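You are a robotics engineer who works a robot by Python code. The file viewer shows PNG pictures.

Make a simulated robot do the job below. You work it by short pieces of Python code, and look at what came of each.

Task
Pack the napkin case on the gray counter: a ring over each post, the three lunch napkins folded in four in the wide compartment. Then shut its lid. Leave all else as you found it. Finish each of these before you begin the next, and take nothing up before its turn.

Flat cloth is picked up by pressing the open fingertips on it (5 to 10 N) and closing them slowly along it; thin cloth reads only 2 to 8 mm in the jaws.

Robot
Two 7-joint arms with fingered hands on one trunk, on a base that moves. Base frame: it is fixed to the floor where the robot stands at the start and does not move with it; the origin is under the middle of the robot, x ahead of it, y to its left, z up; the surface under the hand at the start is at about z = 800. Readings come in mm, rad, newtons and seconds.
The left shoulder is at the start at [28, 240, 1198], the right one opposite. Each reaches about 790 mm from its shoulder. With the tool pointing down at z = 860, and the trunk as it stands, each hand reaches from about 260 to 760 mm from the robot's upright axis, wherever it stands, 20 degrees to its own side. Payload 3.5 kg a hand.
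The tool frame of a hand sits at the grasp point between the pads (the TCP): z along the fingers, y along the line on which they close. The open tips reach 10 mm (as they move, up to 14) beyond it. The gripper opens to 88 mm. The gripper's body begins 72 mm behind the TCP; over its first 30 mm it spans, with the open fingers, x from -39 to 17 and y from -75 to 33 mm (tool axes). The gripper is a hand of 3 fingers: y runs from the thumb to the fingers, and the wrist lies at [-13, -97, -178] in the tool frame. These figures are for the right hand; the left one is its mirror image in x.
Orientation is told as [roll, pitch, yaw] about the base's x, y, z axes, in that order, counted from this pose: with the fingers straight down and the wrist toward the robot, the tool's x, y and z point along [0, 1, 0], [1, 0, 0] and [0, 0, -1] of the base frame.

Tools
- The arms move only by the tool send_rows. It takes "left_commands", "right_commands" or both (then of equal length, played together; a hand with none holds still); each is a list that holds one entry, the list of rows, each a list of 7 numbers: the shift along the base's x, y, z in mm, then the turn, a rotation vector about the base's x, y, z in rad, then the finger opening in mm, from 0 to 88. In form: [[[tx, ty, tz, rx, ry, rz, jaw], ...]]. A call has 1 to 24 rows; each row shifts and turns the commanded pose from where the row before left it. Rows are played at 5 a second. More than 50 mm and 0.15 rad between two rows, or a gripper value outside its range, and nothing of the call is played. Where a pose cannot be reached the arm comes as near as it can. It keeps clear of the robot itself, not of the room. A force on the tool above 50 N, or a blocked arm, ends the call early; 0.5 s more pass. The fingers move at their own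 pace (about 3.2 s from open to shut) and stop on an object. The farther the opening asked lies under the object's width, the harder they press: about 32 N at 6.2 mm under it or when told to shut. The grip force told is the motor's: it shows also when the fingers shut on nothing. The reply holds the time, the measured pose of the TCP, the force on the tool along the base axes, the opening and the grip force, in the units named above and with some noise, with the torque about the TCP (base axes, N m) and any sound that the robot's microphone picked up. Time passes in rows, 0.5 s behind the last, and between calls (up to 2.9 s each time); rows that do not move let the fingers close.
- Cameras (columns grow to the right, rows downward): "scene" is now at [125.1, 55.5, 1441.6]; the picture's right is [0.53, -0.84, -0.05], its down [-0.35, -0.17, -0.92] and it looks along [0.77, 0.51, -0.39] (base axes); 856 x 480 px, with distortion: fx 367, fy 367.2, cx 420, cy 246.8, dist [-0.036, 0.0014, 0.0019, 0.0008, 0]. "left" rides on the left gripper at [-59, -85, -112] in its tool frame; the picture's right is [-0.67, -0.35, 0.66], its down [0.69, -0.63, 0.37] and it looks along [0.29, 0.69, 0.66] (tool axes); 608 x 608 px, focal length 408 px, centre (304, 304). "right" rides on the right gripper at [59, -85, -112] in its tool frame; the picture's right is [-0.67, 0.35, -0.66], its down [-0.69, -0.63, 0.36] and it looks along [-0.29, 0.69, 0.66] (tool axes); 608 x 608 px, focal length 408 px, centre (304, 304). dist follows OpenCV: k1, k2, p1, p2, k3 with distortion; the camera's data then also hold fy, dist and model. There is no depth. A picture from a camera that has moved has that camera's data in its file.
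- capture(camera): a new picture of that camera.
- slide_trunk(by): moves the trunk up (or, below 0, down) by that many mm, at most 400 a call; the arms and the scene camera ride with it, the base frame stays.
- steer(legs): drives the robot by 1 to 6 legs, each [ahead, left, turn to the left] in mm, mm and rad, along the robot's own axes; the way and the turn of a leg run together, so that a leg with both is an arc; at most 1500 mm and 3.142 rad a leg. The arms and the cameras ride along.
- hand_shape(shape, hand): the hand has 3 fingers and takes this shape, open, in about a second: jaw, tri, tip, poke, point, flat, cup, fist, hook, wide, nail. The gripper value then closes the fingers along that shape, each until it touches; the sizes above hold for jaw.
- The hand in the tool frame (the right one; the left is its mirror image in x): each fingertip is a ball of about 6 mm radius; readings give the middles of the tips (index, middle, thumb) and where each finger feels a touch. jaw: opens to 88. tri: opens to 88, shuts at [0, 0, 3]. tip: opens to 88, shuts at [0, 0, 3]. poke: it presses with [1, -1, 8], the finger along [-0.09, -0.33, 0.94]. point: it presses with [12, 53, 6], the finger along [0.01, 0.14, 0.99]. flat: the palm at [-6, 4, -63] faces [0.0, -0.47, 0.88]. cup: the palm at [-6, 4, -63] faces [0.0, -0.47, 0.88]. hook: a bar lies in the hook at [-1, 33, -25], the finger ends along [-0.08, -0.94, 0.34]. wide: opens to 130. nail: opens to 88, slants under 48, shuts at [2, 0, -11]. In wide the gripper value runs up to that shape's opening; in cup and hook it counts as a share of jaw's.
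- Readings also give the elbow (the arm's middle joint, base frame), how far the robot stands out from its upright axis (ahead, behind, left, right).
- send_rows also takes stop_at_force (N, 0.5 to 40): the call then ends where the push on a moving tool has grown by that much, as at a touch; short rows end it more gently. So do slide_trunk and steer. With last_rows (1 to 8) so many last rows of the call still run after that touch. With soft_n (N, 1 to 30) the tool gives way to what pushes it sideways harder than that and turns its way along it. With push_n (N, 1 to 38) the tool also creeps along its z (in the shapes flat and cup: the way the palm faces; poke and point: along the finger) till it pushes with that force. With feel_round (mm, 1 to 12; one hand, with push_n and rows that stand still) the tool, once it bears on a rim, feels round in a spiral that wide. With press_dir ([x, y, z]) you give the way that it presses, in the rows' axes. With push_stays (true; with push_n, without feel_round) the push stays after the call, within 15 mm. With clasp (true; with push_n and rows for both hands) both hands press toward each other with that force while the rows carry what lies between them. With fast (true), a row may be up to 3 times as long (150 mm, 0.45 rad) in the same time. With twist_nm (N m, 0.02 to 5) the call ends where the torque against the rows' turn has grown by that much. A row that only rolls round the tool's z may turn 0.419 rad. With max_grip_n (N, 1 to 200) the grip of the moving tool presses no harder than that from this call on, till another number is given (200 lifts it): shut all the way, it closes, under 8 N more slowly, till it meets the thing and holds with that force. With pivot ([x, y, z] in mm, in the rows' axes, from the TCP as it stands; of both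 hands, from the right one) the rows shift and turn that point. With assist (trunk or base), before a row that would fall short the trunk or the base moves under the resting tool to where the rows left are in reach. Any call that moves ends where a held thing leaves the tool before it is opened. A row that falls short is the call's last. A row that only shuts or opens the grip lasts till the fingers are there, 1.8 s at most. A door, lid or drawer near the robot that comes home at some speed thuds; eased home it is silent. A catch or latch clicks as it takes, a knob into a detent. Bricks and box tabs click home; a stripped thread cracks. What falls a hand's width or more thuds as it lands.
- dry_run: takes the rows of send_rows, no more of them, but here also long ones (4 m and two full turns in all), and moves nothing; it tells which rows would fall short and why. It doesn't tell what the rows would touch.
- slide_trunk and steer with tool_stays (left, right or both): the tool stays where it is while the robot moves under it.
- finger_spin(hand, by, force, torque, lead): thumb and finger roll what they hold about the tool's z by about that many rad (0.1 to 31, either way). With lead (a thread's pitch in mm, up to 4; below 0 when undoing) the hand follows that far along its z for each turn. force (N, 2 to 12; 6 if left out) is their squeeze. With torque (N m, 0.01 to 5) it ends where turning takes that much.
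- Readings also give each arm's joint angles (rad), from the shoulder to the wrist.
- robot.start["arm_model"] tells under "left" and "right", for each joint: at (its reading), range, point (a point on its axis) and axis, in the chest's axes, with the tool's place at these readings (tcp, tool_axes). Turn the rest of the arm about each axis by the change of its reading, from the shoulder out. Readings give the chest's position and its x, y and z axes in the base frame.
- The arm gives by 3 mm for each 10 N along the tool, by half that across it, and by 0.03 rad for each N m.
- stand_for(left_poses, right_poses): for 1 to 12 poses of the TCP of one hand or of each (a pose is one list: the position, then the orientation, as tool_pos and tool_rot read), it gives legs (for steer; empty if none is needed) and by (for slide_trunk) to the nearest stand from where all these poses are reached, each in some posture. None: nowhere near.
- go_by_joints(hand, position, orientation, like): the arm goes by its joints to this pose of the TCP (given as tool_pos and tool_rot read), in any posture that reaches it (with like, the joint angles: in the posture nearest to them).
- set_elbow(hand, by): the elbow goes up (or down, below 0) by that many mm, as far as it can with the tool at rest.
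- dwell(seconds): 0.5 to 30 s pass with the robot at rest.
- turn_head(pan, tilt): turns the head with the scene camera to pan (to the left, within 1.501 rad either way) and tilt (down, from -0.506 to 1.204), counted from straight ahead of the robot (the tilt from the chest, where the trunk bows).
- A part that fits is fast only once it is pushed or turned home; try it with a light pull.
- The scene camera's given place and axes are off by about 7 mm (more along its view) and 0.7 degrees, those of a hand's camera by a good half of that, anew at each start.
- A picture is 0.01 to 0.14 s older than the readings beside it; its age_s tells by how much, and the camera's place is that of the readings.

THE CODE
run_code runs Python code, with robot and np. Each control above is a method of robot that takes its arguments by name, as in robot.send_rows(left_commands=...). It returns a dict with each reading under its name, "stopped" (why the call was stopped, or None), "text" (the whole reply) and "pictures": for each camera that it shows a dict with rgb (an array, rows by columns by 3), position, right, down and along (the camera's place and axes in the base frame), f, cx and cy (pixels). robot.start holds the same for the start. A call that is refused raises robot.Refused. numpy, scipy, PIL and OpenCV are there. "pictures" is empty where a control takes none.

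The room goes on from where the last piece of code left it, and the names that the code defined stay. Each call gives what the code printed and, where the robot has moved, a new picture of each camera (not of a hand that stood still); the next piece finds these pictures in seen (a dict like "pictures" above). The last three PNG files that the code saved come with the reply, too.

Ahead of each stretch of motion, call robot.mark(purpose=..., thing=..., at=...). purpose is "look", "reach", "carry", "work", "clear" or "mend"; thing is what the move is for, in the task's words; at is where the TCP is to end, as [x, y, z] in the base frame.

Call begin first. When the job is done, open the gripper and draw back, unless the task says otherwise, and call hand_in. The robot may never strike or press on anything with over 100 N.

Request:
begin()

```text
The code runs in /workdir/runs/start0.
t: 0.0
left_tool_pos: [323.3, 458.4, 1156.0]
left_tool_rot: [-0.002, 0.002, 0.002]
left_wrist_force: [0.0, 0.0, 0.0]
left_moment: [0.0, 0.0, 0.0]
left_finger_gap: 87.7
left_finger_force: 0.0
left_shape: jaw
left_fingertips: [[-4.5, 49.1, 2.1], [9.1, 49.9, 3.1], [0.3, -49.7, 0.8]]
left_joint angles: [-0.452, 1.414, 1.089, 2.142, 2.14, -1.806, 0.915]
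left_elbow: [-9.0, 540.0, 1184.0]
right_tool_pos: [458.9, 87.3, 1201.0]
right_tool_rot: [0.0, 0.002, 0.0]
right_wrist_force: [0.0, 0.0, 0.0]
right_moment: [0.0, 0.0, 0.0]
right_finger_gap: 87.7
right_finger_force: 0.0
right_shape: jaw
right_fingertips: [[5.4, 48.8, 1.9], [-9.3, 50.1, 3.2], [-0.3, -50.3, 0.9]]
right_joint angles: [2.204, 0.504, -1.443, 1.557, -2.182, 1.752, -2.14]
right_elbow: [311.0, -209.0, 1385.0]
trunk travel left (down, up): [-273.0, 181.0]
robot x, y, heading: [0.4, 2.9, -0.001]
stands out: [520.0, 230.0, 600.0, 300.0]
chest position: [-2.3, 1.2, 1199.2]
chest axes: [[0.996, -0.0001, -0.0891], [0.0, 1.0, -0.001], [0.0891, 0.001, 0.996]]
head pan, tilt: [0.565, 0.323]
at 0 s; pictures: scene, right, left
```

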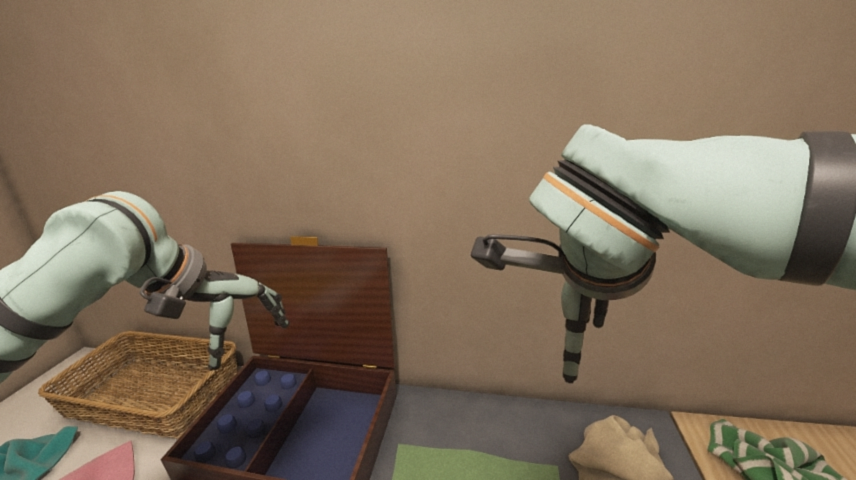

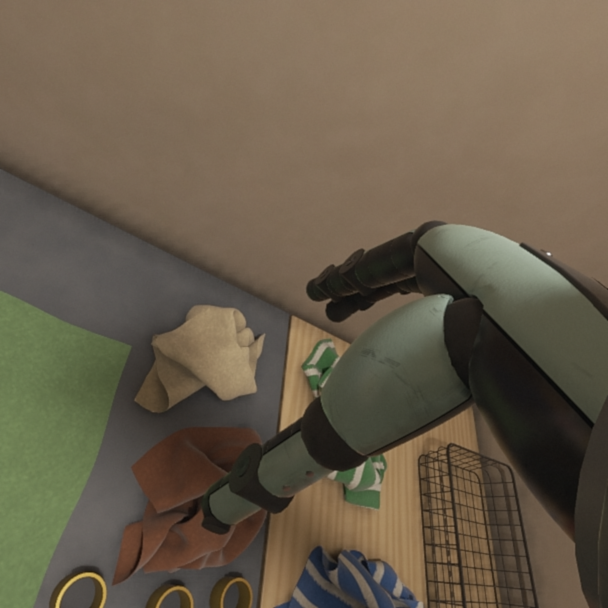

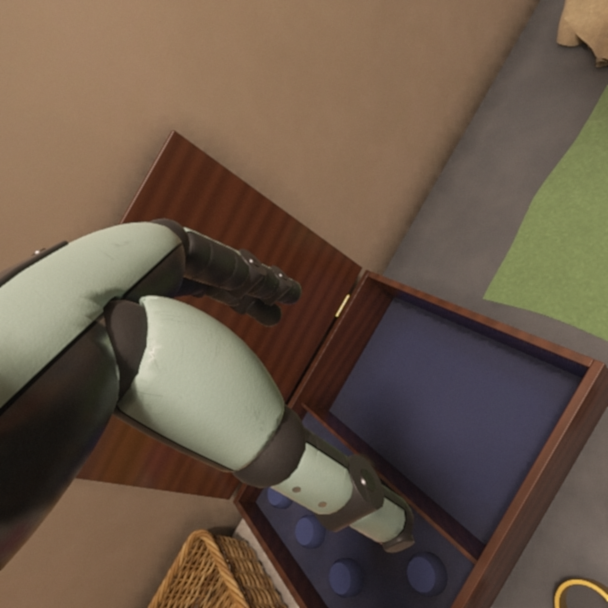

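```python
import numpy as np, cv2, json
from PIL import Image
print({k:(v if k!='pictures' else None) for k,v in robot.start.items() if k not in('text',)})
robot.mark(purpose="look", thing="gray counter", at=[458.9,87.3,1201.0])
r=robot.turn_head(pan=0.3, tilt=0.85)
print(r['text'])
print(r['pictures'].keys())
```

```text
{'stopped': None, 't': 0.0, 'left_tool_pos': [323.3, 458.4, 1156.0], 'left_tool_rot': [-0.002, 0.002, 0.002], 'left_wrist_force': [0.0, 0.0, 0.0], 'left_moment': [0.0, 0.0, 0.0], 'left_finger_gap': 87.7, 'left_finger_force': 0.0, 'left_shape': 'jaw', 'left_fingertips': [[-4.5, 49.1, 2.1], [9.1, 49.9, 3.1], [0.3, -49.7, 0.8]], 'left_joint angles': [-0.452, 1.414, 1.089, 2.142, 2.14, -1.806, 0.915], 'left_elbow': [-9.0, 540.0, 1184.0], 'right_tool_pos': [458.9, 87.3, 1201.0], 'right_tool_rot': [0.0, 0.002, 0.0], 'right_wrist_force': [0.0, 0.0, 0.0], 'right_moment': [0.0, 0.0, 0.0], 'right_finger_gap': 87.7, 'right_finger_force': 0.0, 'right_shape': 'jaw', 'right_fingertips': [[5.4, 48.8, 1.9], [-9.3, 50.1, 3.2], [-0.3, -50.3, 0.9]], 'right_joint angles': [2.204, 0.504, -1.443, 1.557, -2.182, 1.752, -2.14], 'right_elbow': [311.0, -209.0, 1385.0], 'trunk travel left (down, up)': [-273.0, 181.0], 'robot x, y, heading': [0.4, 2.9, -0.001], 'stands out': [520.0, 230.0, 600.0, 300.0], 'chest position': [-2.3, 1.2, 1199.2], 'chest axes': [[0.996, -0.0001, -0.0891], [0.0, 1.0, -0.001], [0.0891, 0.001, 0.996]], 'head pan, tilt': [0.565, 0.323], 'pictures': None, 'arm_model': {'left': {'at': [-0.45239, 1.41302, 1.08978, 2.14152, 2.1396, -1.80589, 0.91403], 'range': [[-1.15192, 2.96706], [-0.40143, 2.56563], [-2.56563, 2.56563], [0.03491, 2.51327], [-2.86234, 2.86234], [-2.86234, 2.86234], [-3.00197, 3.00197]], 'point': [[39.0, 171.9, -0.4], [30.3, 238.6, 1.6], [12.8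, 326.7, -8.7], [-5.9, 538.5, -15.2], [69.6, 534.6, 43.8], [214.8, 468.6, 155.0], [251.6, 468.7, 114.2]], 'axis': [[0.0003, -0.9551, -0.2964], [0.8997, 0.1297, -0.4167], [0.1932, -0.9745, 0.1139], [0.6166, 0.0303, -0.7867], [-0.7466, 0.3394, -0.5721], [-0.8432, -0.5303, -0.0884], [-0.6703, -0.0012, 0.7421]], 'slides': [False, False, False, False, False, False, False], 'tcp': [327.1, 456.2, -13.5], 'tool_axes': [[-0.0019, 1.0, -0.0001], [0.9961, 0.0019, 0.0887], [0.0887, 0.0, -0.9961]]}, 'right': {'at': [2.20365, 0.5051, -1.44286, 1.55666, -2.18219, 1.75161, -2.14065], 'range': [[-1.15192, 2.96706], [-0.40143, 2.56563], [-2.56563, 2.56563], [0.03491, 2.51327], [-2.86234, 2.86234], [-2.86234, 2.86234], [-3.00197, 3.00197]], 'point': [[39.0, -174.2, -0.7], [55.0, -232.2, 29.5], [126.3, -234.4, 85.0], [295.1, -210.7, 212.3], [326.9, -121.0, 224.1], [346.0, 72.0, 211.5], [382.9, 72.1, 170.7]], 'axis': [[-0.0002, -0.9556, 0.2946], [0.5922, -0.2375, -0.77], [0.7889, -0.0239, 0.6141], [-0.6083, 0.1117, 0.7858], [0.0985, 0.993, -0.0648], [-0.2069, 0.4681, -0.8591], [0.6695, 0.0012, -0.7428]], 'slides': [False, False, False, False, False, False, False], 'tcp': [458.1, 85.0, 42.9], 'tool_axes': [[-0.0004, 1.0, 0.0012], [0.9962, 0.0003, 0.0877], [0.0877, 0.0013, -0.9962]]}}}
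t: 1.4
left_tool_pos: [323.2, 458.4, 1155.5]
left_tool_rot: [-0.004, 0.002, 0.002]
left_wrist_force: [-0.3, -0.1, 0.2]
left_moment: [0.13, -0.13, 0.13]
left_finger_gap: 87.7
left_finger_force: 0.1
left_shape: jaw
left_fingertips: [[-4.5, 49.1, 2.1], [9.1, 49.9, 3.1], [0.3, -49.7, 0.8]]
left_joint angles: [-0.452, 1.412, 1.089, 2.142, 2.14, -1.805, 0.915]
left_elbow: [-10.0, 540.0, 1184.0]
right_tool_pos: [459.0, 87.1, 1201.2]
right_tool_rot: [-0.002, 0.004, 0.0]
right_wrist_force: [0.3, -0.3, 0.7]
right_moment: [0.02, 0.14, 0.2]
right_finger_gap: 87.7
right_finger_force: 0.1
right_shape: jaw
right_fingertips: [[5.4, 48.8, 1.9], [-9.3, 50.1, 3.2], [-0.3, -50.3, 0.9]]
right_joint angles: [2.204, 0.504, -1.443, 1.555, -2.18, 1.752, -2.143]
right_elbow: [311.0, -209.0, 1385.0]
trunk travel left (down, up): [-273.0, 181.0]
robot x, y, heading: [0.4, 2.9, -0.001]
stands out: [520.0, 230.0, 600.0, 300.0]
chest position: [-2.3, 1.2, 1199.2]
chest axes: [[0.996, -0.0001, -0.0892], [0.0, 1.0, -0.001], [0.0892, 0.001, 0.996]]
head pan, tilt: [0.302, 0.848]
dict_keys([])
at 1 s; pictures: scene
```

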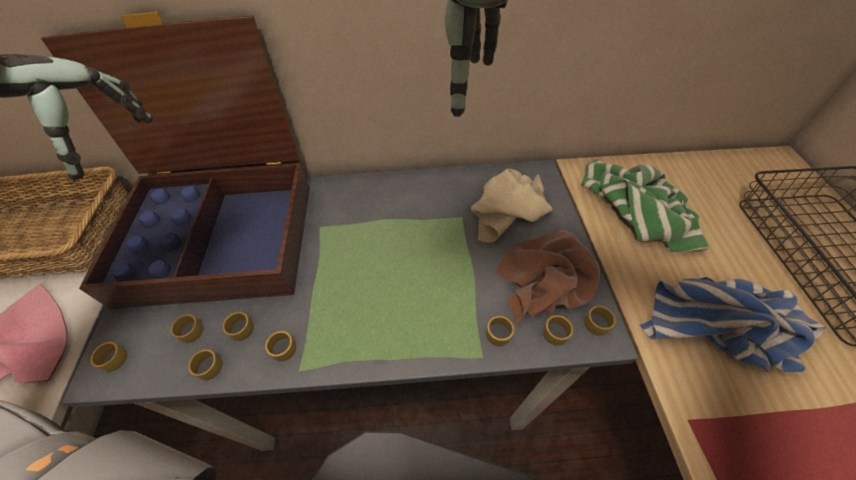

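```python
print(seen.keys())
p=seen['scene']
print({k:v for k,v in p.items() if k!='rgb'})
import pickle,os
def save(img,name): Image.fromarray(img).save(name)
def crop(p,x0,y0,x1,y1,s=3,name='c.png'):
    im=p['rgb'] if isinstance(p,dict) else p
    c=cv2.resize(im[y0:y1,x0:x1],None,fx=s,fy=s,interpolation=cv2.INTER_CUBIC)
    save(c,name)
def K_of(p):
    return np.array([[p['f'],0,p['cx']],[0,p.get('fy',p['f']),p['cy']],[0,0,1.]]), np.array(p.get('dist',[0,0,0,0,0]),float)
def ray(p,u,v):
    K,d=K_of(p)
    xy=cv2.undistortPoints(np.array([[[u,v]]],float),K,d)[0,0]
    D=xy[0]*np.array(p['right'])+xy[1]*np.array(p['down'])+np.array(p['along'])
    return np.array(p['position'],float),D/np.linalg.norm(D)
def onz(p,u,v,z):
    o,D=ray(p,u,v); return o+D*(z-o[2])/D[2]
def proj(p,P):
    K,d=K_of(p)
    P=np.atleast_2d(np.array(P,float))-np.array(p['position'])
    R=np.array([p['right'],p['down'],p['along']])
    c=P@R.T
    uv,_=cv2.projectPoints(c,np.zeros(3),np.zeros(3),K,d)
    return uv[:,0]
def tri(obs):
    A=np.zeros((3,3));b=np.zeros(3)
    for p,u,v in obs:
        o,D=ray(p,u,v);M=np.eye(3)-np.outer(D,D);A+=M;b+=M@o
    X=np.linalg.solve(A,b)
    return X,[np.round(proj(p,X)[0]-[u,v],1) for p,u,v in obs]
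def ortho(p,z,x0,x1,y0,y1,s=1.0):
    xs=np.arange(x1,x0,-1/s);ys=np.arange(y1,y0,-1/s)
    Y,X=np.meshgrid(ys,xs)
    P=np.stack([X.ravel(),Y.ravel(),np.full(X.size,z)],1)
    uv=proj(p,P).astype(np.float32)
    dep=(P-np.array(p['position']))@np.array(p['along'])
    uv[dep<1]=-1
    return cv2.remap(p['rgb'],uv[:,0].reshape(X.shape),uv[:,1].reshape(X.shape),cv2.INTER_CUBIC)
def grid(im,x0,x1,y0,y1,s,step=50):
    im=im.copy()
    for x in np.arange(np.ceil(x0/step)*step,x1,step):
        r=int(round((x1-x)*s)); ov=im.copy(); cv2.line(ov,(0,r),(im.shape[1],r),(255,255,255),1); im=cv2.addWeighted(ov,.25,im,.75,0); cv2.putText(im,str(int(x)),(2,r-2),0,0.4,(255,255,0),1)
    for y in np.arange(np.ceil(y0/step)*step,y1,step):
        c=int(round((y1-y)*s)); ov=im.copy(); cv2.line(ov,(c,0),(c,im.shape[0]),(255,255,255),1); im=cv2.addWeighted(ov,.25,im,.75,0); cv2.putText(im,str(int(y)),(c+2,12),0,0.4,(255,255,0),1)
    return im
def og(p,z,x0,x1,y0,y1,s,name,step=50):
    save(grid(ortho(p,z,x0,x1,y0,y1,s),x0,x1,y0,y1,s,step),name)
S0=robot.start['pictures']; S1=p
crop(p,40,0,340,400,3,'a.png'); crop(p,290,140,660,400,3,'b.png')
og(p,800,100,850,-500,800,1.0,'o.png')
```

```text
dict_keys(['scene', 'right', 'left'])
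{'position': array([ 115.3,   26.2, 1392.6]), 'right': array([ 0.2957, -0.9549, -0.0255]), 'down': array([-0.7725, -0.2233, -0.5945]), 'along': array([ 0.562 ,  0.1955, -0.8037]), 'f': 367.0, 'cx': 420.0, 'cy': 246.8, 'fy': 367.2, 'dist': array([-0.036 ,  0.0014,  0.0019,  0.0008,  0.    ]), 'model': 'radial', 'age_s': 0.02}
at 1 s; pictures: a.png, b.png, o.png
```

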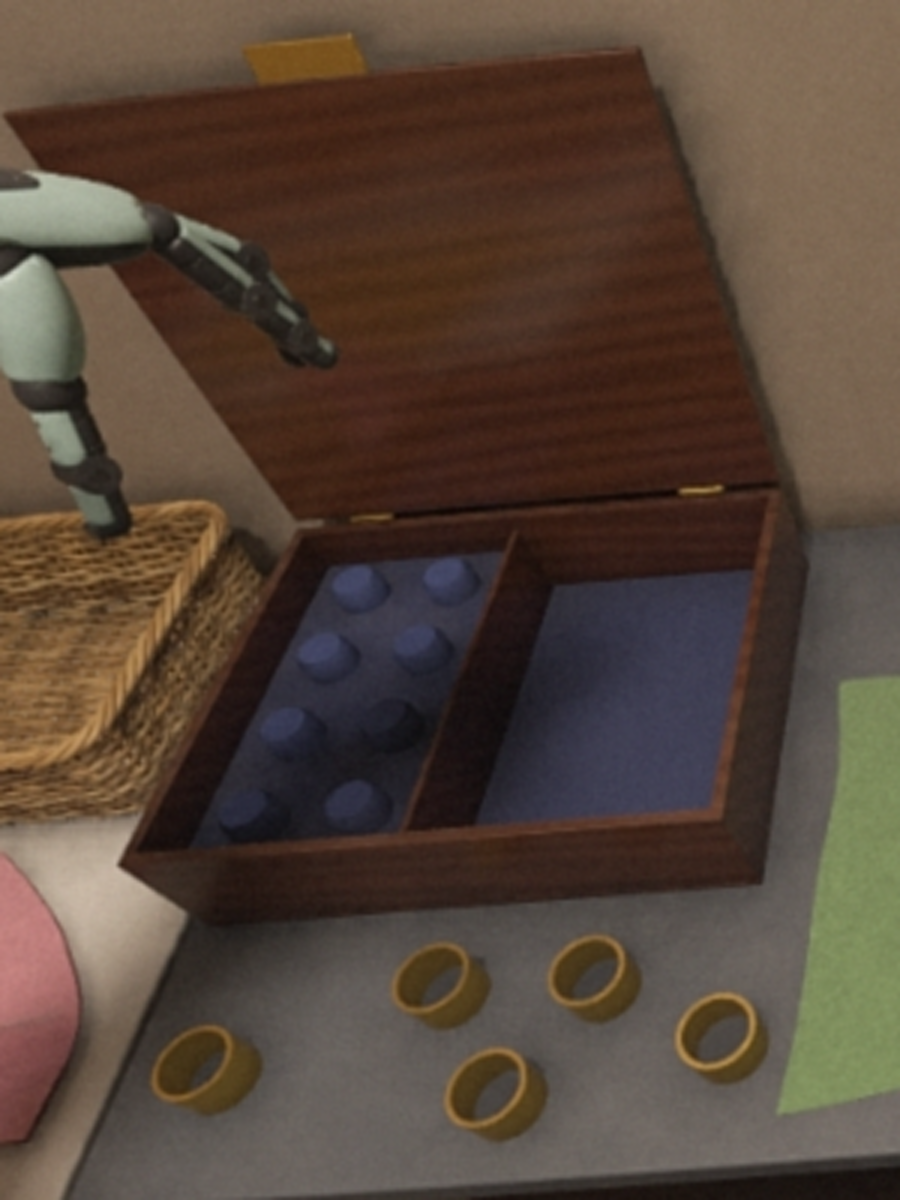

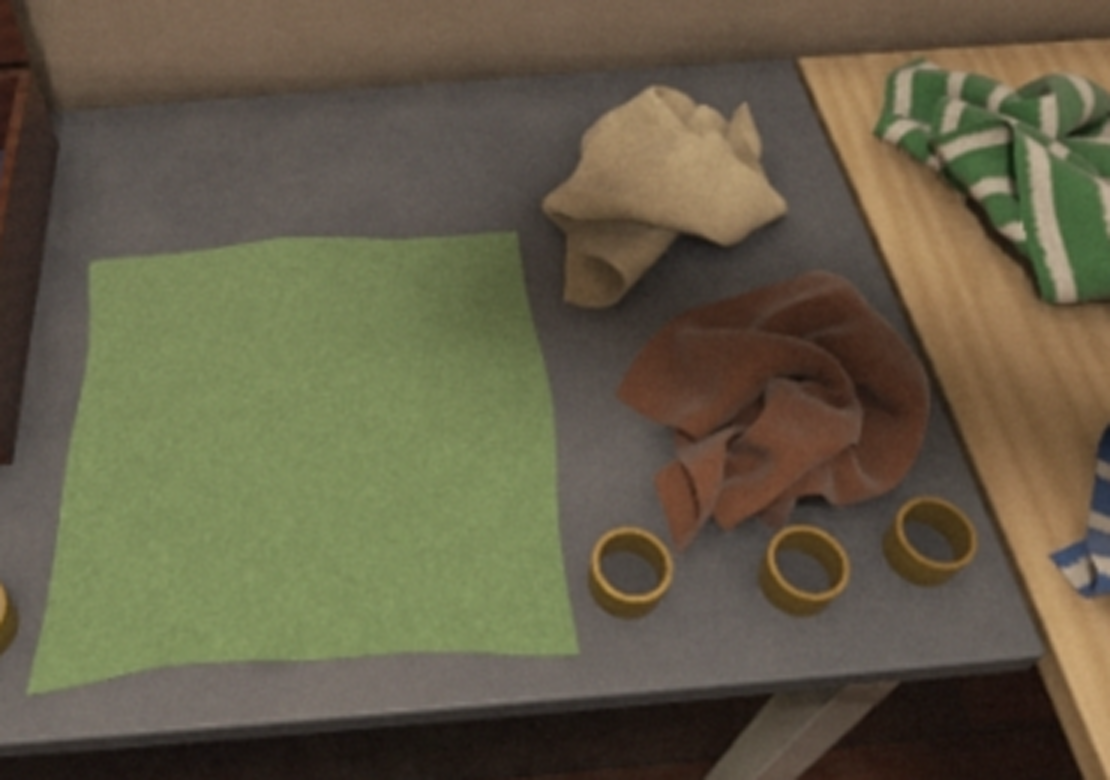

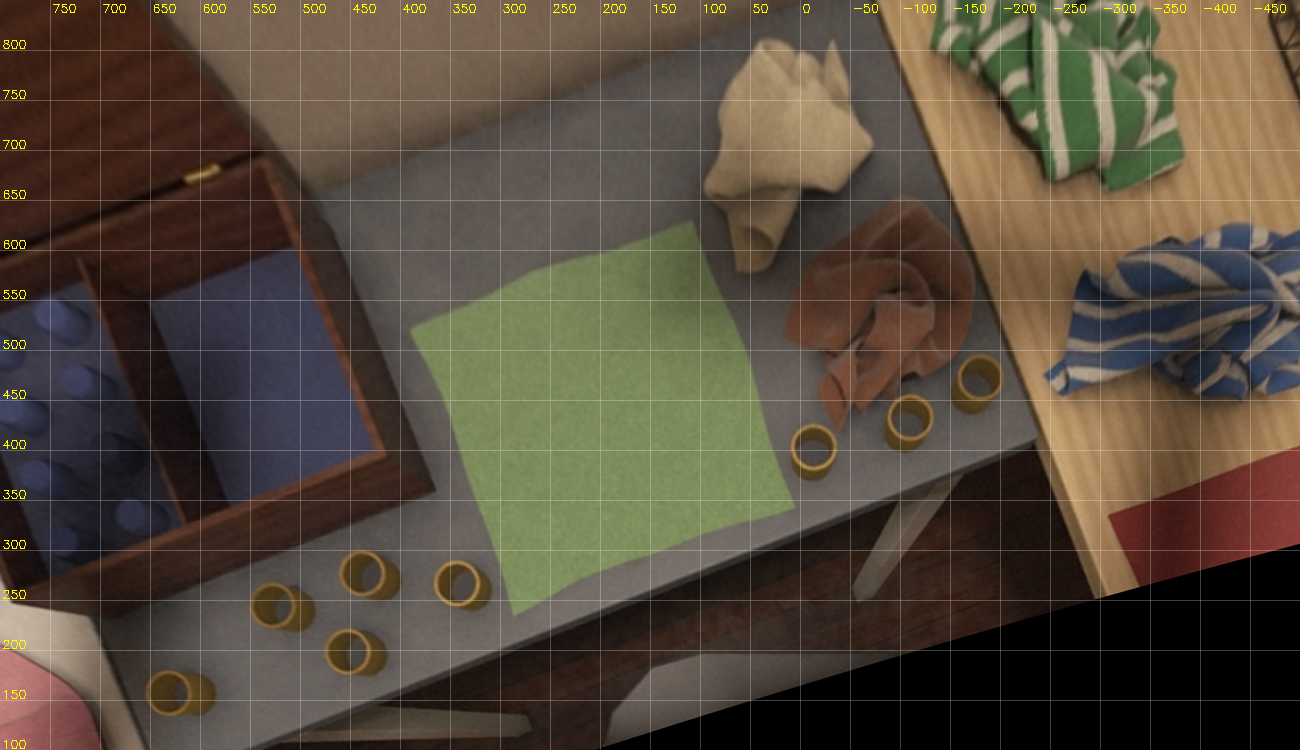

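```python
robot.mark(purpose="look", thing="napkin case", at=[458.9,87.3,1201.0])
r=robot.turn_head(pan=1.05, tilt=0.85)
S2=robot.capture(camera='scene')['pictures']['scene']
print({k:v for k,v in S2.items() if k!='rgb'})
```

```text
{'position': array([  77.2,   73.9, 1396. ]), 'right': array([ 0.8639, -0.4978, -0.0768]), 'down': array([-0.4308, -0.6513, -0.6246]), 'along': array([ 0.2609,  0.5727, -0.7771]), 'f': 367.0, 'cx': 420.0, 'cy': 246.8, 'fy': 367.2, 'dist': array([-0.036 ,  0.0014,  0.0019,  0.0008,  0.    ]), 'model': 'radial', 'age_s': 0.025}
at 3 s; pictures: scene
```

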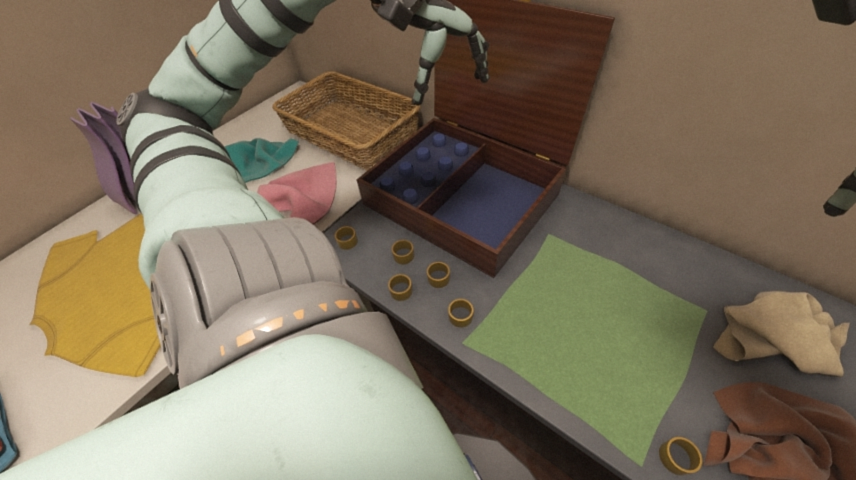

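```python
def zoom(p,x0,y0,x1,y1,s,name,step=20,gamma=1.0):
    im=p['rgb'][y0:y1,x0:x1]
    if gamma!=1: im=(255*(im/255.)**gamma).astype(np.uint8)
    c=cv2.resize(im,None,fx=s,fy=s,interpolation=cv2.INTER_CUBIC)
    ov=c.copy()
    for x in range((x0//step+1)*step,x1,step):
        X=int((x-x0+0.5)*s); cv2.line(ov,(X,0),(X,c.shape[0]),(255,255,255),1)
    for y in range((y0//step+1)*step,y1,step):
        Y=int((y-y0+0.5)*s); cv2.line(ov,(0,Y),(c.shape[1],Y),(255,255,255),1)
    c=cv2.addWeighted(ov,.18,c,.82,0)
    for x in range((x0//step+1)*step,x1,step):
        X=int((x-x0+0.5)*s); cv2.putText(c,str(x),(X+1,10),0,0.35,(255,255,0),1)
    for y in range((y0//step+1)*step,y1,step):
        Y=int((y-y0+0.5)*s); cv2.putText(c,str(y),(1,Y-2),0,0.35,(255,255,0),1)
    save(c,name)
zoom(S1,70,150,320,320,5,'a.png',gamma=0.7)
zoom(S2,345,105,585,290,5,'b.png',gamma=0.7)
zoom(S0['left'],220,250,608,608,3,'c.png',gamma=0.7)
```

```text
at 3 s; pictures: a.png, b.png, c.png
```

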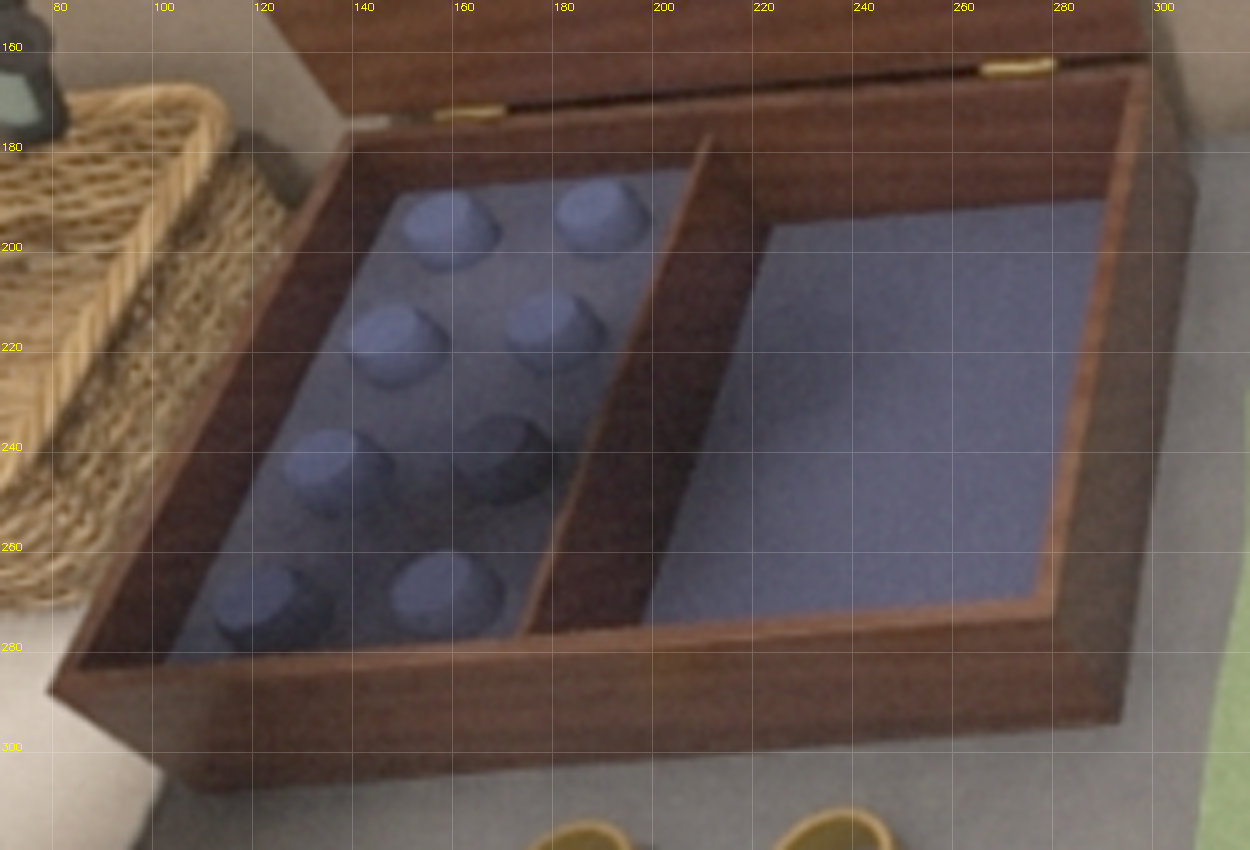

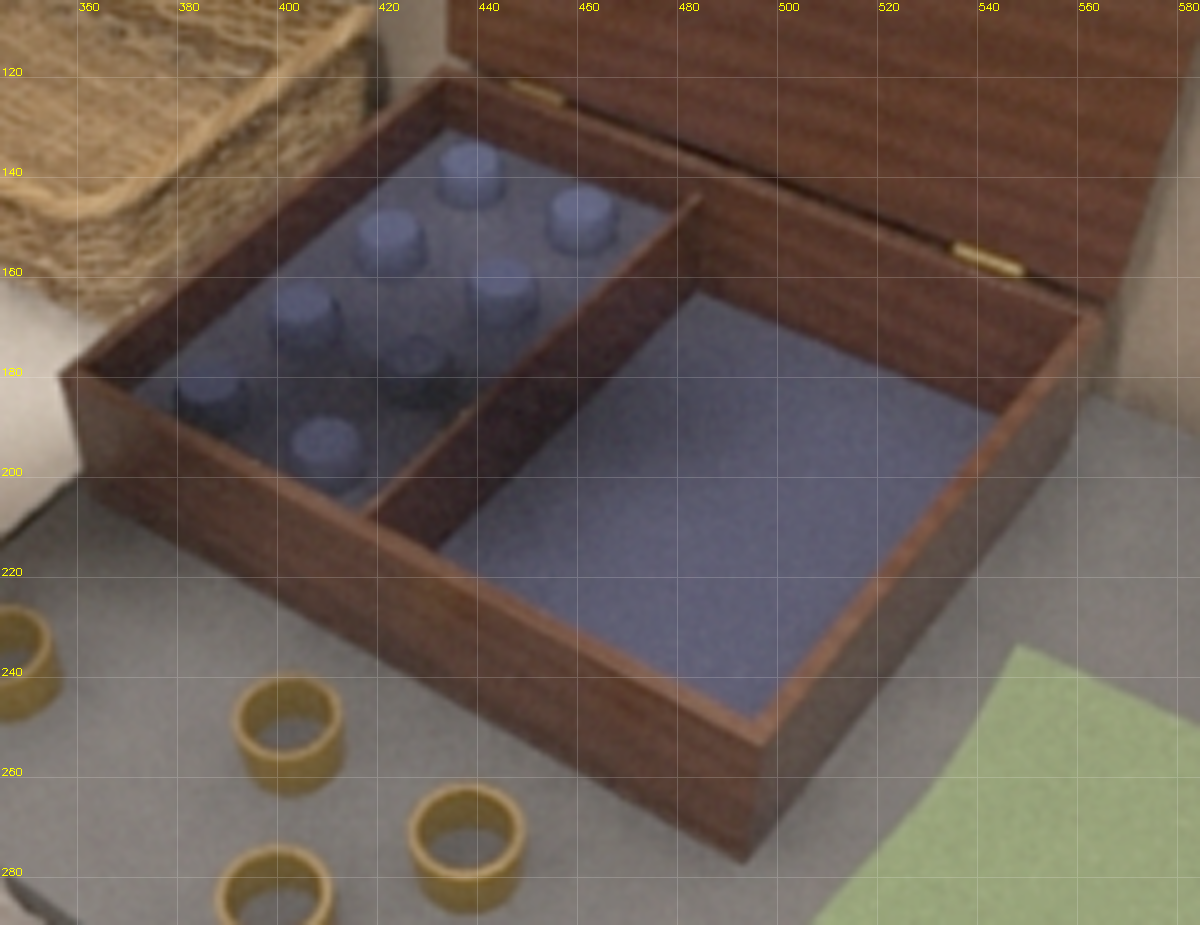

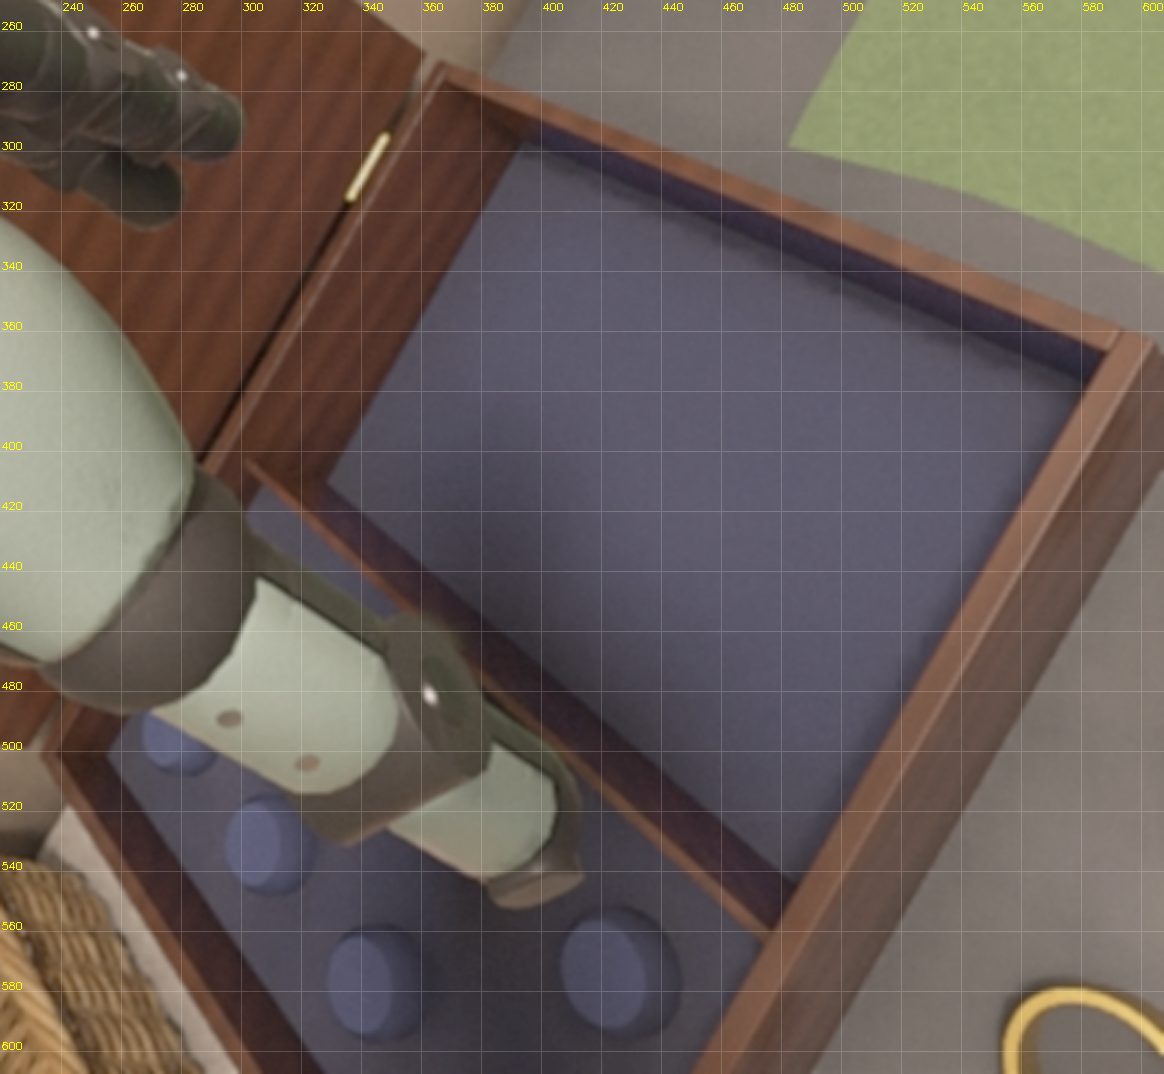

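```python
L0=S0['left'];R0=S0['right'];H0=S0['scene']
def A(x,y): return (70+x/5-.5,150+y/5-.5)
def B(x,y): return (345+x/5-.5,105+y/5-.5)
def C(x,y): return (220+x/3-.5,250+y/3-.5)
pts={
'FR top':[(S1,*A(1054,615)),(S2,*B(764,742)),(L0,*C(1156,343))],
'BR top':[(S1,*A(1147,66)),(S2,*B(1102,316)),(L0,*C(437,62))],
'BL top':[(S1,*A(345,131)),(S2,*B(440,68)),(L0,*C(42,748))],
'FL top':[(S1,*A(47,691)),(S2,*B(59,374))],
'FR bot':[(S1,*A(1121,722)),(S2,*B(745,864))],
'wide floor BL':[(S1,*A(773,226)),(S2,*B(699,292)),(L0,*C(327,482))],
'tray floor BL':[(S1,*A(399,195)),(S2,*B(447,129)),(L0,*C(107,757))],
'div back':[(S1,*A(709,136)),(S2,*B(699,196)),(L0,*C(247,463))],
'post L2':[(S1,*A(379,333)),(S2,*B(389,229)),(L0,*C(253,845))],
'post L3':[(S1,*A(318,458)),(S2,*B(302,302)),(L0,*C(359,984))],
'post R4':[(S1,*A(429,583)),(S2,*B(326,439)),(L0,*C(604,972))],
'green BL':[(S1,320,227.2),(S2,*B(1017,644)),(L0,*C(788,146))],
'green BR':[(S1,462,217.3),(S2,707,311),(R0,131,346)],
}
for k,o in pts.items():
    X,e=tri(o); print(k,X.round(1),[tuple(x) for x in e])
for nm,(u,v) in {'tblFL':(63,401),'tblFR':(637,359),'tblBR':(555,159.5)}.items(): print(nm,onz(S1,u,v,800).round(1))
```

```text
FR top [353.1 362.5 882.8] [(np.float64(-2.7), np.float64(1.0)), (np.float64(-0.0), np.float64(1.8)), (np.float64(-4.1), np.float64(-5.6))]
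BR top [612.  467.4 879.6] [(np.float64(-1.3), np.float64(1.1)), (np.float64(0.5), np.float64(1.1)), (np.float64(-2.3), np.float64(-2.1))]
BL top [480.5 785.6 885.6] [(np.float64(-2.2), np.float64(0.9)), (np.float64(0.9), np.float64(0.9)), (np.float64(-1.5), np.float64(-2.0))]
FL top [243.9 760.6 823.3] [(np.float64(-0.3), np.float64(-0.7)), (np.float64(-0.1), np.float64(0.6))]
FR bot [383.9 396.6 744.4] [(np.float64(-0.1), np.float64(-0.3)), (np.float64(-0.1), np.float64(0.3))]
wide floor BL [534.5 641.2 813. ] [(np.float64(-1.8), np.float64(0.9)), (np.float64(-0.1), np.float64(1.4)), (np.float64(-2.2), np.float64(-3.5))]
tray floor BL [478.1 781.3 851.8] [(np.float64(-2.7), np.float64(0.6)), (np.float64(0.2), np.float64(1.5)), (np.float64(-1.5), np.float64(-3.8))]
div back [533.6 644.4 867.7] [(np.float64(-1.8), np.float64(1.0)), (np.float64(0.1), np.float64(1.5)), (np.float64(-2.4), np.float64(-3.4))]
post L2 [399.  703.3 872.3] [(np.float64(-2.6), np.float64(0.3)), (np.float64(-0.2), np.float64(1.4)), (np.float64(-1.1), np.float64(-4.7))]
post L3 [340.  678.6 873.9] [(np.float64(-2.9), np.float64(0.3)), (np.float64(0.0), np.float64(1.2)), (np.float64(-0.8), np.float64(-5.1))]
post R4 [305.7 594.8 873.5] [(np.float64(-2.9), np.float64(0.6)), (np.float64(-0.1), np.float64(1.1)), (np.float64(-1.3), np.float64(-6.1))]
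green BL [513.2 389.6 805. ] [(np.float64(-2.2), np.float64(1.0)), (np.float64(0.6), np.float64(1.8)), (np.float64(-2.7), np.float64(-3.1))]
green BR [622.6 108.8 805.4] [(np.float64(-1.2), np.float64(0.5)), (np.float64(1.6), np.float64(0.6)), (np.float64(0.4), np.float64(-0.4))]
tblFL [ 72.3 636.9 800. ]
tblFR [ 411.1 -237.2  800. ]
tblBR [872.5 -66.3 800. ]
at 3 s; pictures: none, as the robot has not moved
```

```python
from scipy.spatial.transform import Rotation as Rot
from scipy.optimize import least_squares
TH=np.arctan2(411.1-72.3,636.9+237.2); print('theta',TH)
def Rz(a): return Rot.from_rotvec([0,0,a]).as_matrix()
RT=Rz(TH)
def T2B(p): return RT@np.array(p,float)
def B2T(p): return RT.T@np.array(p,float)
R00=np.array([[0,1,0],[1,0,0],[0,0,-1.]]).T
def rpy2R(rpy): return Rot.from_euler('xyz',rpy).as_matrix()@R00
def R2rpy(R): return Rot.from_matrix(R@R00.T).as_euler('xyz')
for k,o in pts.items(): print(k,B2T(tri(o)[0]).round(0))
for nm,(u,v) in {'tblFL':(63,401),'tblFR':(637,359),'tblBR':(555,159.5),'tblB':(320,176)}.items(): print(nm,B2T(onz(S1,u,v,803)).round(1))
rp=[(104,354),(184.5,326),(202.5,362),(236,323),(279,344),(500,328),(559,327),(602,317)]
for u,v in rp: print(B2T(onz(S1,u,v,830)).round(0))
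for z in (200,300,400,600): print(z,[onz(S1,u,v,z).round(0) for u,v in ((365,433),(413,433),(328,458),(500,467))])
print('legs',[B2T(onz(S1,u,v,0)).round(0) for u,v in ((273,448),(512,428))])
print('left table edge',[B2T(onz(S2,u,v,803)).round(0) for u,v in ((170,372),(110,418),(360,203))])
zoom(S2,380,300,600,480,4,'a.png',gamma=0.6)
zoom(S1,100,360,640,480,2,'b.png',gamma=0.6)
```

```text
theta 0.36977007682654156
FR top [460. 210. 883.]
BR top [740. 215. 880.]
BL top [732. 559. 886.]
FL top [502. 621. 823.]
FR bot [501. 231. 744.]
wide floor BL [730. 405. 813.]
tray floor BL [728. 556. 852.]
div back [730. 408. 868.]
post L2 [626. 512. 872.]
post L3 [562. 510. 874.]
post R4 [500. 444. 874.]
green BL [619. 178. 805.]
green BR [ 620. -124.  805.]
tblFL [296.7 564.8 803. ]
tblFR [ 296.7 -368.   803. ]
tblBR [ 786.2 -375.3  803. ]
tblB [782.5 189.3 803. ]
[361. 503. 830.]
[402. 379. 830.]
[337. 330. 830.]
[401. 290. 830.]
[358. 210. 830.]
[ 357. -151.  830.]
[ 351. -247.  830.]
[ 362. -323.  830.]
200 [array([248., 270., 200.]), array([290., 134., 200.]), array([154., 348., 200.]), array([ 277., -127.,  200.])]
300 [array([237., 250., 300.]), array([275., 125., 300.]), array([151., 321., 300.]), array([ 264., -114.,  300.])]
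400 [array([226., 229., 400.]), array([261., 116., 400.]), array([148., 294., 400.]), array([ 250., -101.,  400.])]
600 [array([203., 188., 600.]), array([231.,  98., 600.]), array([141., 240., 600.]), array([223., -76., 600.])]
legs [array([338., 509.,   0.]), array([ 342., -316.,    0.])]
left table edge [array([-32., 560., 803.]), array([-138.,  571.,  803.]), array([463., 575., 803.])]
at 3 s; pictures: a.png, b.png
```

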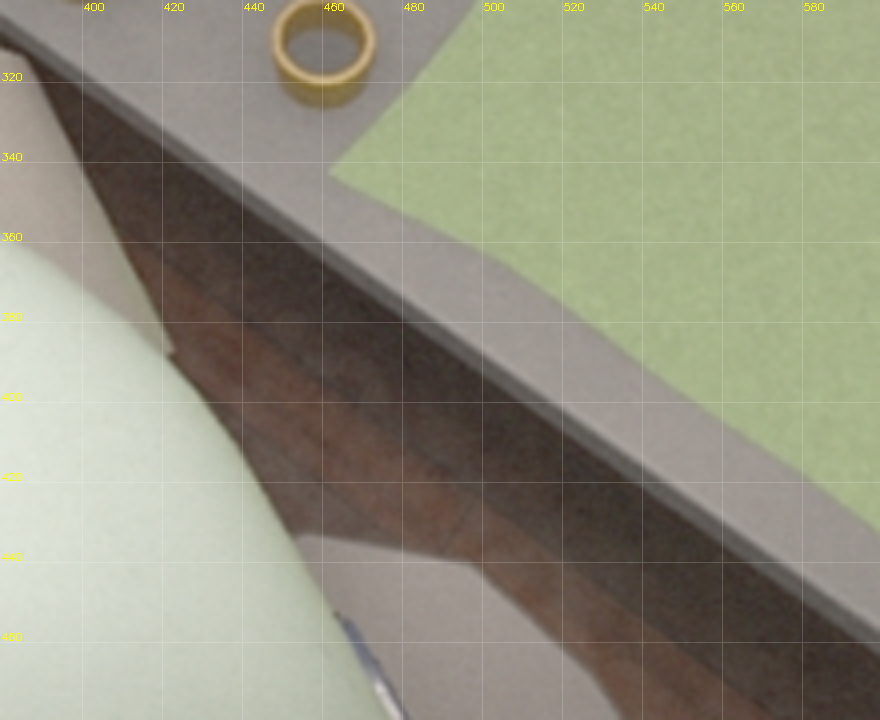

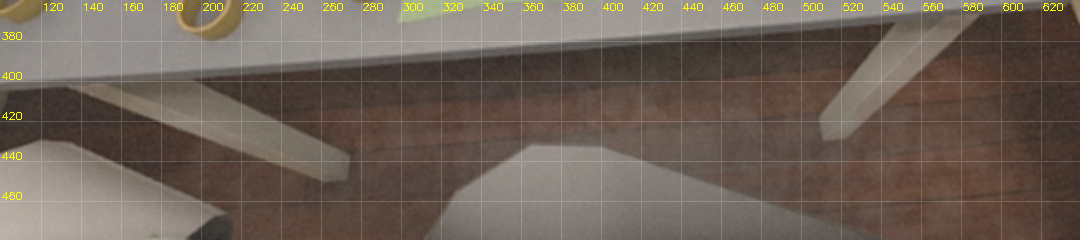

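```python
AM=robot.start['arm_model']
def fk(hand,q,allp=False):
    m=AM[hand];R=np.eye(3);t=np.zeros(3);P=[]
    for i in range(7):
        a=np.array(m['axis'][i]);a/=np.linalg.norm(a);pt=np.array(m['point'][i])
        P.append(R@pt+t)
        Ri=Rot.from_rotvec(a*(q[i]-m['at'][i])).as_matrix()
        t=t+R@(pt-Ri@pt);R=R@Ri
    p=R@np.array(m['tcp'])+t;Rt=R@np.array(m['tool_axes']).T
    return (p,Rt,P) if allp else (p,Rt)
def ik(hand,p,R,chest,q0,w=0.5):
    cp,cR=chest
    pl=cR.T@(np.array(p)-cp);Rl=cR.T@R
    lo,hi=np.array(AM[hand]['range']).T
    def f(q):
        a,b=fk(hand,q)
        return np.r_[a-pl,200*Rot.from_matrix(b@Rl.T).as_rotvec(),w*(q-q0)]
    s=least_squares(f,np.clip(q0,lo+.06,hi-.06),bounds=(lo+.05,hi-.05))
    return s.x,np.linalg.norm(s.fun[:6])
ch0R=np.array(robot.start['chest axes']).T; ch0p=np.array(robot.start['chest position'])
def chest_at(u,v,head,dz=0):
    return (T2B([u,v,0])+Rz(head)@np.array([-2.7,-1.7,1199.2+dz]), Rz(head)@ch0R)
def Rt(yaw,pitch=0,roll=0): # tool orientation, yaw relative to table frame; pitch>0 leans the fingertips forward
    return RT@Rz(yaw)@Rot.from_rotvec([0,-pitch,0]).as_matrix()@Rot.from_rotvec([roll,0,0]).as_matrix()@R00
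qL=np.array(robot.start['left_joint angles']);qR=np.array(robot.start['right_joint angles'])
posts={(c,i):np.array([u,v,885.]) for c,v in (('L',511),('R',444)) for i,u in enumerate((502,565,628,692))}
rings=[np.r_[B2T(onz(S1,u,v,830))[:2],822] for u,v in rp]
qn=np.array([0.6,0.6,0.3,1.5,1.5,-1.0,0.5])
for (u,v,dz) in ((20,200,0),(30,200,-80),(30,230,-80)):
    ch=chest_at(u,v,TH,dz); print('stand',u,v,dz)
    for nm,h,p_,q0 in [('L3','left',posts['L',3],qL),('R3','left',posts['R',3],qL),('L0','left',posts['L',0],qL),('r0','left',rings[0],qL),('r2','left',rings[2],qL),('r4','left',rings[4],qL),('R0','right',posts['R',0],qR),('R1','right',posts['R',1],qR),('R2','right',posts['R',2],qR),('L0','right',posts['L',0],qR),('r5','right',rings[5],qR),('r7','right',rings[7],qR)]:
        out=[]
        for yaw in (-.785,0,.785):
            q,e=ik(h,T2B(p_),Rt(yaw),ch,q0); out.append((round(e),round(q[3],2)))
        print(' ',nm,h,out)
```

```text
stand 20 200 0
  L3 left [(4, np.float64(0.19)), (162, np.float64(1.67)), (180, np.float64(1.71))]
  R3 left [(0, np.float64(0.53)), (180, np.float64(1.75)), (201, np.float64(1.78))]
  L0 left [(0, np.float64(1.71)), (0, np.float64(1.95)), (0, np.float64(1.92))]
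  r0 left [(0, np.float64(2.08)), (0, np.float64(2.27)), (0, np.float64(2.27))]
  r2 left [(0, np.float64(2.28)), (0, np.float64(2.33)), (0, np.float64(2.16))]
  r4 left [(0, np.float64(2.1)), (204, np.float64(2.46)), (233, np.float64(2.46))]
  R0 right [(61, np.float64(0.63)), (11, np.float64(0.61)), (0, np.float64(0.78))]
  R1 right [(81, np.float64(0.47)), (33, np.float64(0.43)), (17, np.float64(0.39))]
  R2 right [(107, np.float64(0.34)), (63, np.float64(0.28)), (54, np.float64(0.33))]
  L0 right [(105, np.float64(0.67)), (57, np.float64(0.66)), (26, np.float64(0.51))]
  r5 right [(33, np.float64(2.19)), (17, np.float64(2.18)), (0, np.float64(2.04))]
  r7 right [(15, np.float64(1.93)), (0, np.float64(1.81)), (0, np.float64(1.47))]
stand 30 200 -80
  L3 left [(0, np.float64(0.69)), (0, np.float64(1.16)), (133, np.float64(1.65))]
  R3 left [(0, np.float64(0.86)), (0, np.float64(1.21)), (156, np.float64(1.74))]
  L0 left [(0, np.float64(1.84)), (0, np.float64(1.97)), (20, np.float64(2.0))]
  r0 left [(0, np.float64(2.27)), (4, np.float64(2.46)), (19, np.float64(2.41))]
  r2 left [(6, np.float64(2.46)), (80, np.float64(2.46)), (115, np.float64(2.46))]
  r4 left [(133, np.float64(2.46)), (157, np.float64(2.46)), (192, np.float64(2.46))]
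  R0 right [(45, np.float64(0.61)), (0, np.float64(0.72)), (0, np.float64(1.01))]
  R1 right [(65, np.float64(0.46)), (16, np.float64(0.41)), (4, np.float64(0.56))]
  R2 right [(91, np.float64(0.32)), (45, np.float64(0.26)), (38, np.float64(0.45))]
  L0 right [(89, np.float64(0.65)), (39, np.float64(0.65)), (8, np.float64(0.49))]
  r5 right [(24, np.float64(2.42)), (3, np.float64(2.41)), (12, np.float64(2.25))]
  r7 right [(0, np.float64(2.16)), (0, np.float64(1.98)), (0, np.float64(1.56))]
stand 30 230 -80
  L3 left [(0, np.float64(0.78)), (0, np.float64(1.19)), (142, np.float64(1.69))]
  R3 left [(0, np.float64(0.9)), (0, np.float64(1.21)), (168, np.float64(1.78))]
  L0 left [(0, np.float64(1.89)), (0, np.float64(2.0)), (33, np.float64(2.04))]
  r0 left [(0, np.float64(2.32)), (12, np.float64(2.46)), (33, np.float64(2.44))]
  r2 left [(1, np.float64(2.46)), (99, np.float64(2.46)), (133, np.float64(2.46))]
  r4 left [(155, np.float64(2.46)), (178, np.float64(2.46)), (212, np.float64(2.46))]
  R0 right [(26, np.float64(0.58)), (0, np.float64(0.98)), (0, np.float64(1.18))]
  R1 right [(47, np.float64(0.42)), (0, np.float64(0.47)), (0, np.float64(0.78))]
  R2 right [(74, np.float64(0.28)), (28, np.float64(0.2)), (27, np.float64(0.56))]
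  L0 right [(70, np.float64(0.64)), (19, np.float64(0.63)), (0, np.float64(0.72))]
  r5 right [(26, np.float64(2.38)), (0, np.float64(2.36)), (24, np.float64(2.21))]
  r7 right [(0, np.float64(2.08)), (4, np.float64(1.91)), (9, np.float64(1.45))]
at 3 s; pictures: none, as the robot has not moved
```

```python
import time
rng=np.random.default_rng(0)
def ikm(hand,p,R,ch,n=12):
    lo,hi=np.array(AM[hand]['range']).T; res=[]
    for i in range(n):
        q0=lo+(hi-lo)*rng.uniform(.15,.85,7)
        q,e=ik(hand,p,R,ch,q0,w=0.05); res.append((e,q))
    res.sort(key=lambda x:x[0]); return res
def pose6(pT,R): return [*map(float,T2B(pT)),*map(float,R2rpy(R))]
t=time.time()
lp=[pose6(posts['L',3],Rt(-.785)),pose6(posts['R',3],Rt(-.785)),pose6(posts['L',1],Rt(-.785))]+[pose6(rings[i],Rt(-.785)) for i in range(5)]
rpz=[pose6(posts['R',0],Rt(.785)),pose6(posts['R',1],Rt(.785)),pose6(posts['L',0],Rt(.785))]+[pose6(rings[i],Rt(.3)) for i in (5,6,7)]
print(robot.stand_for(left_poses=lp,right_poses=rpz))
print(robot.stand_for(left_poses=lp))
print(time.time()-t)
```

```text
{'stopped': None, 'text': 'legs: [[0.0, 300.0, 0.0], [0.0, 0.0, 0.262]]\nby: 0.0', 'legs': [[0.0, 300.0, 0.0], [0.0, 0.0, 0.262]], 'by': 0.0, 'pictures': {}}
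{'stopped': None, 'text': 'legs: [[-75.0, 300.0, 0.0]]\nby: 0.0', 'legs': [[-75.0, 300.0, 0.0]], 'by': 0.0, 'pictures': {}}
0.2696070671081543
at 3 s; pictures: scene
```

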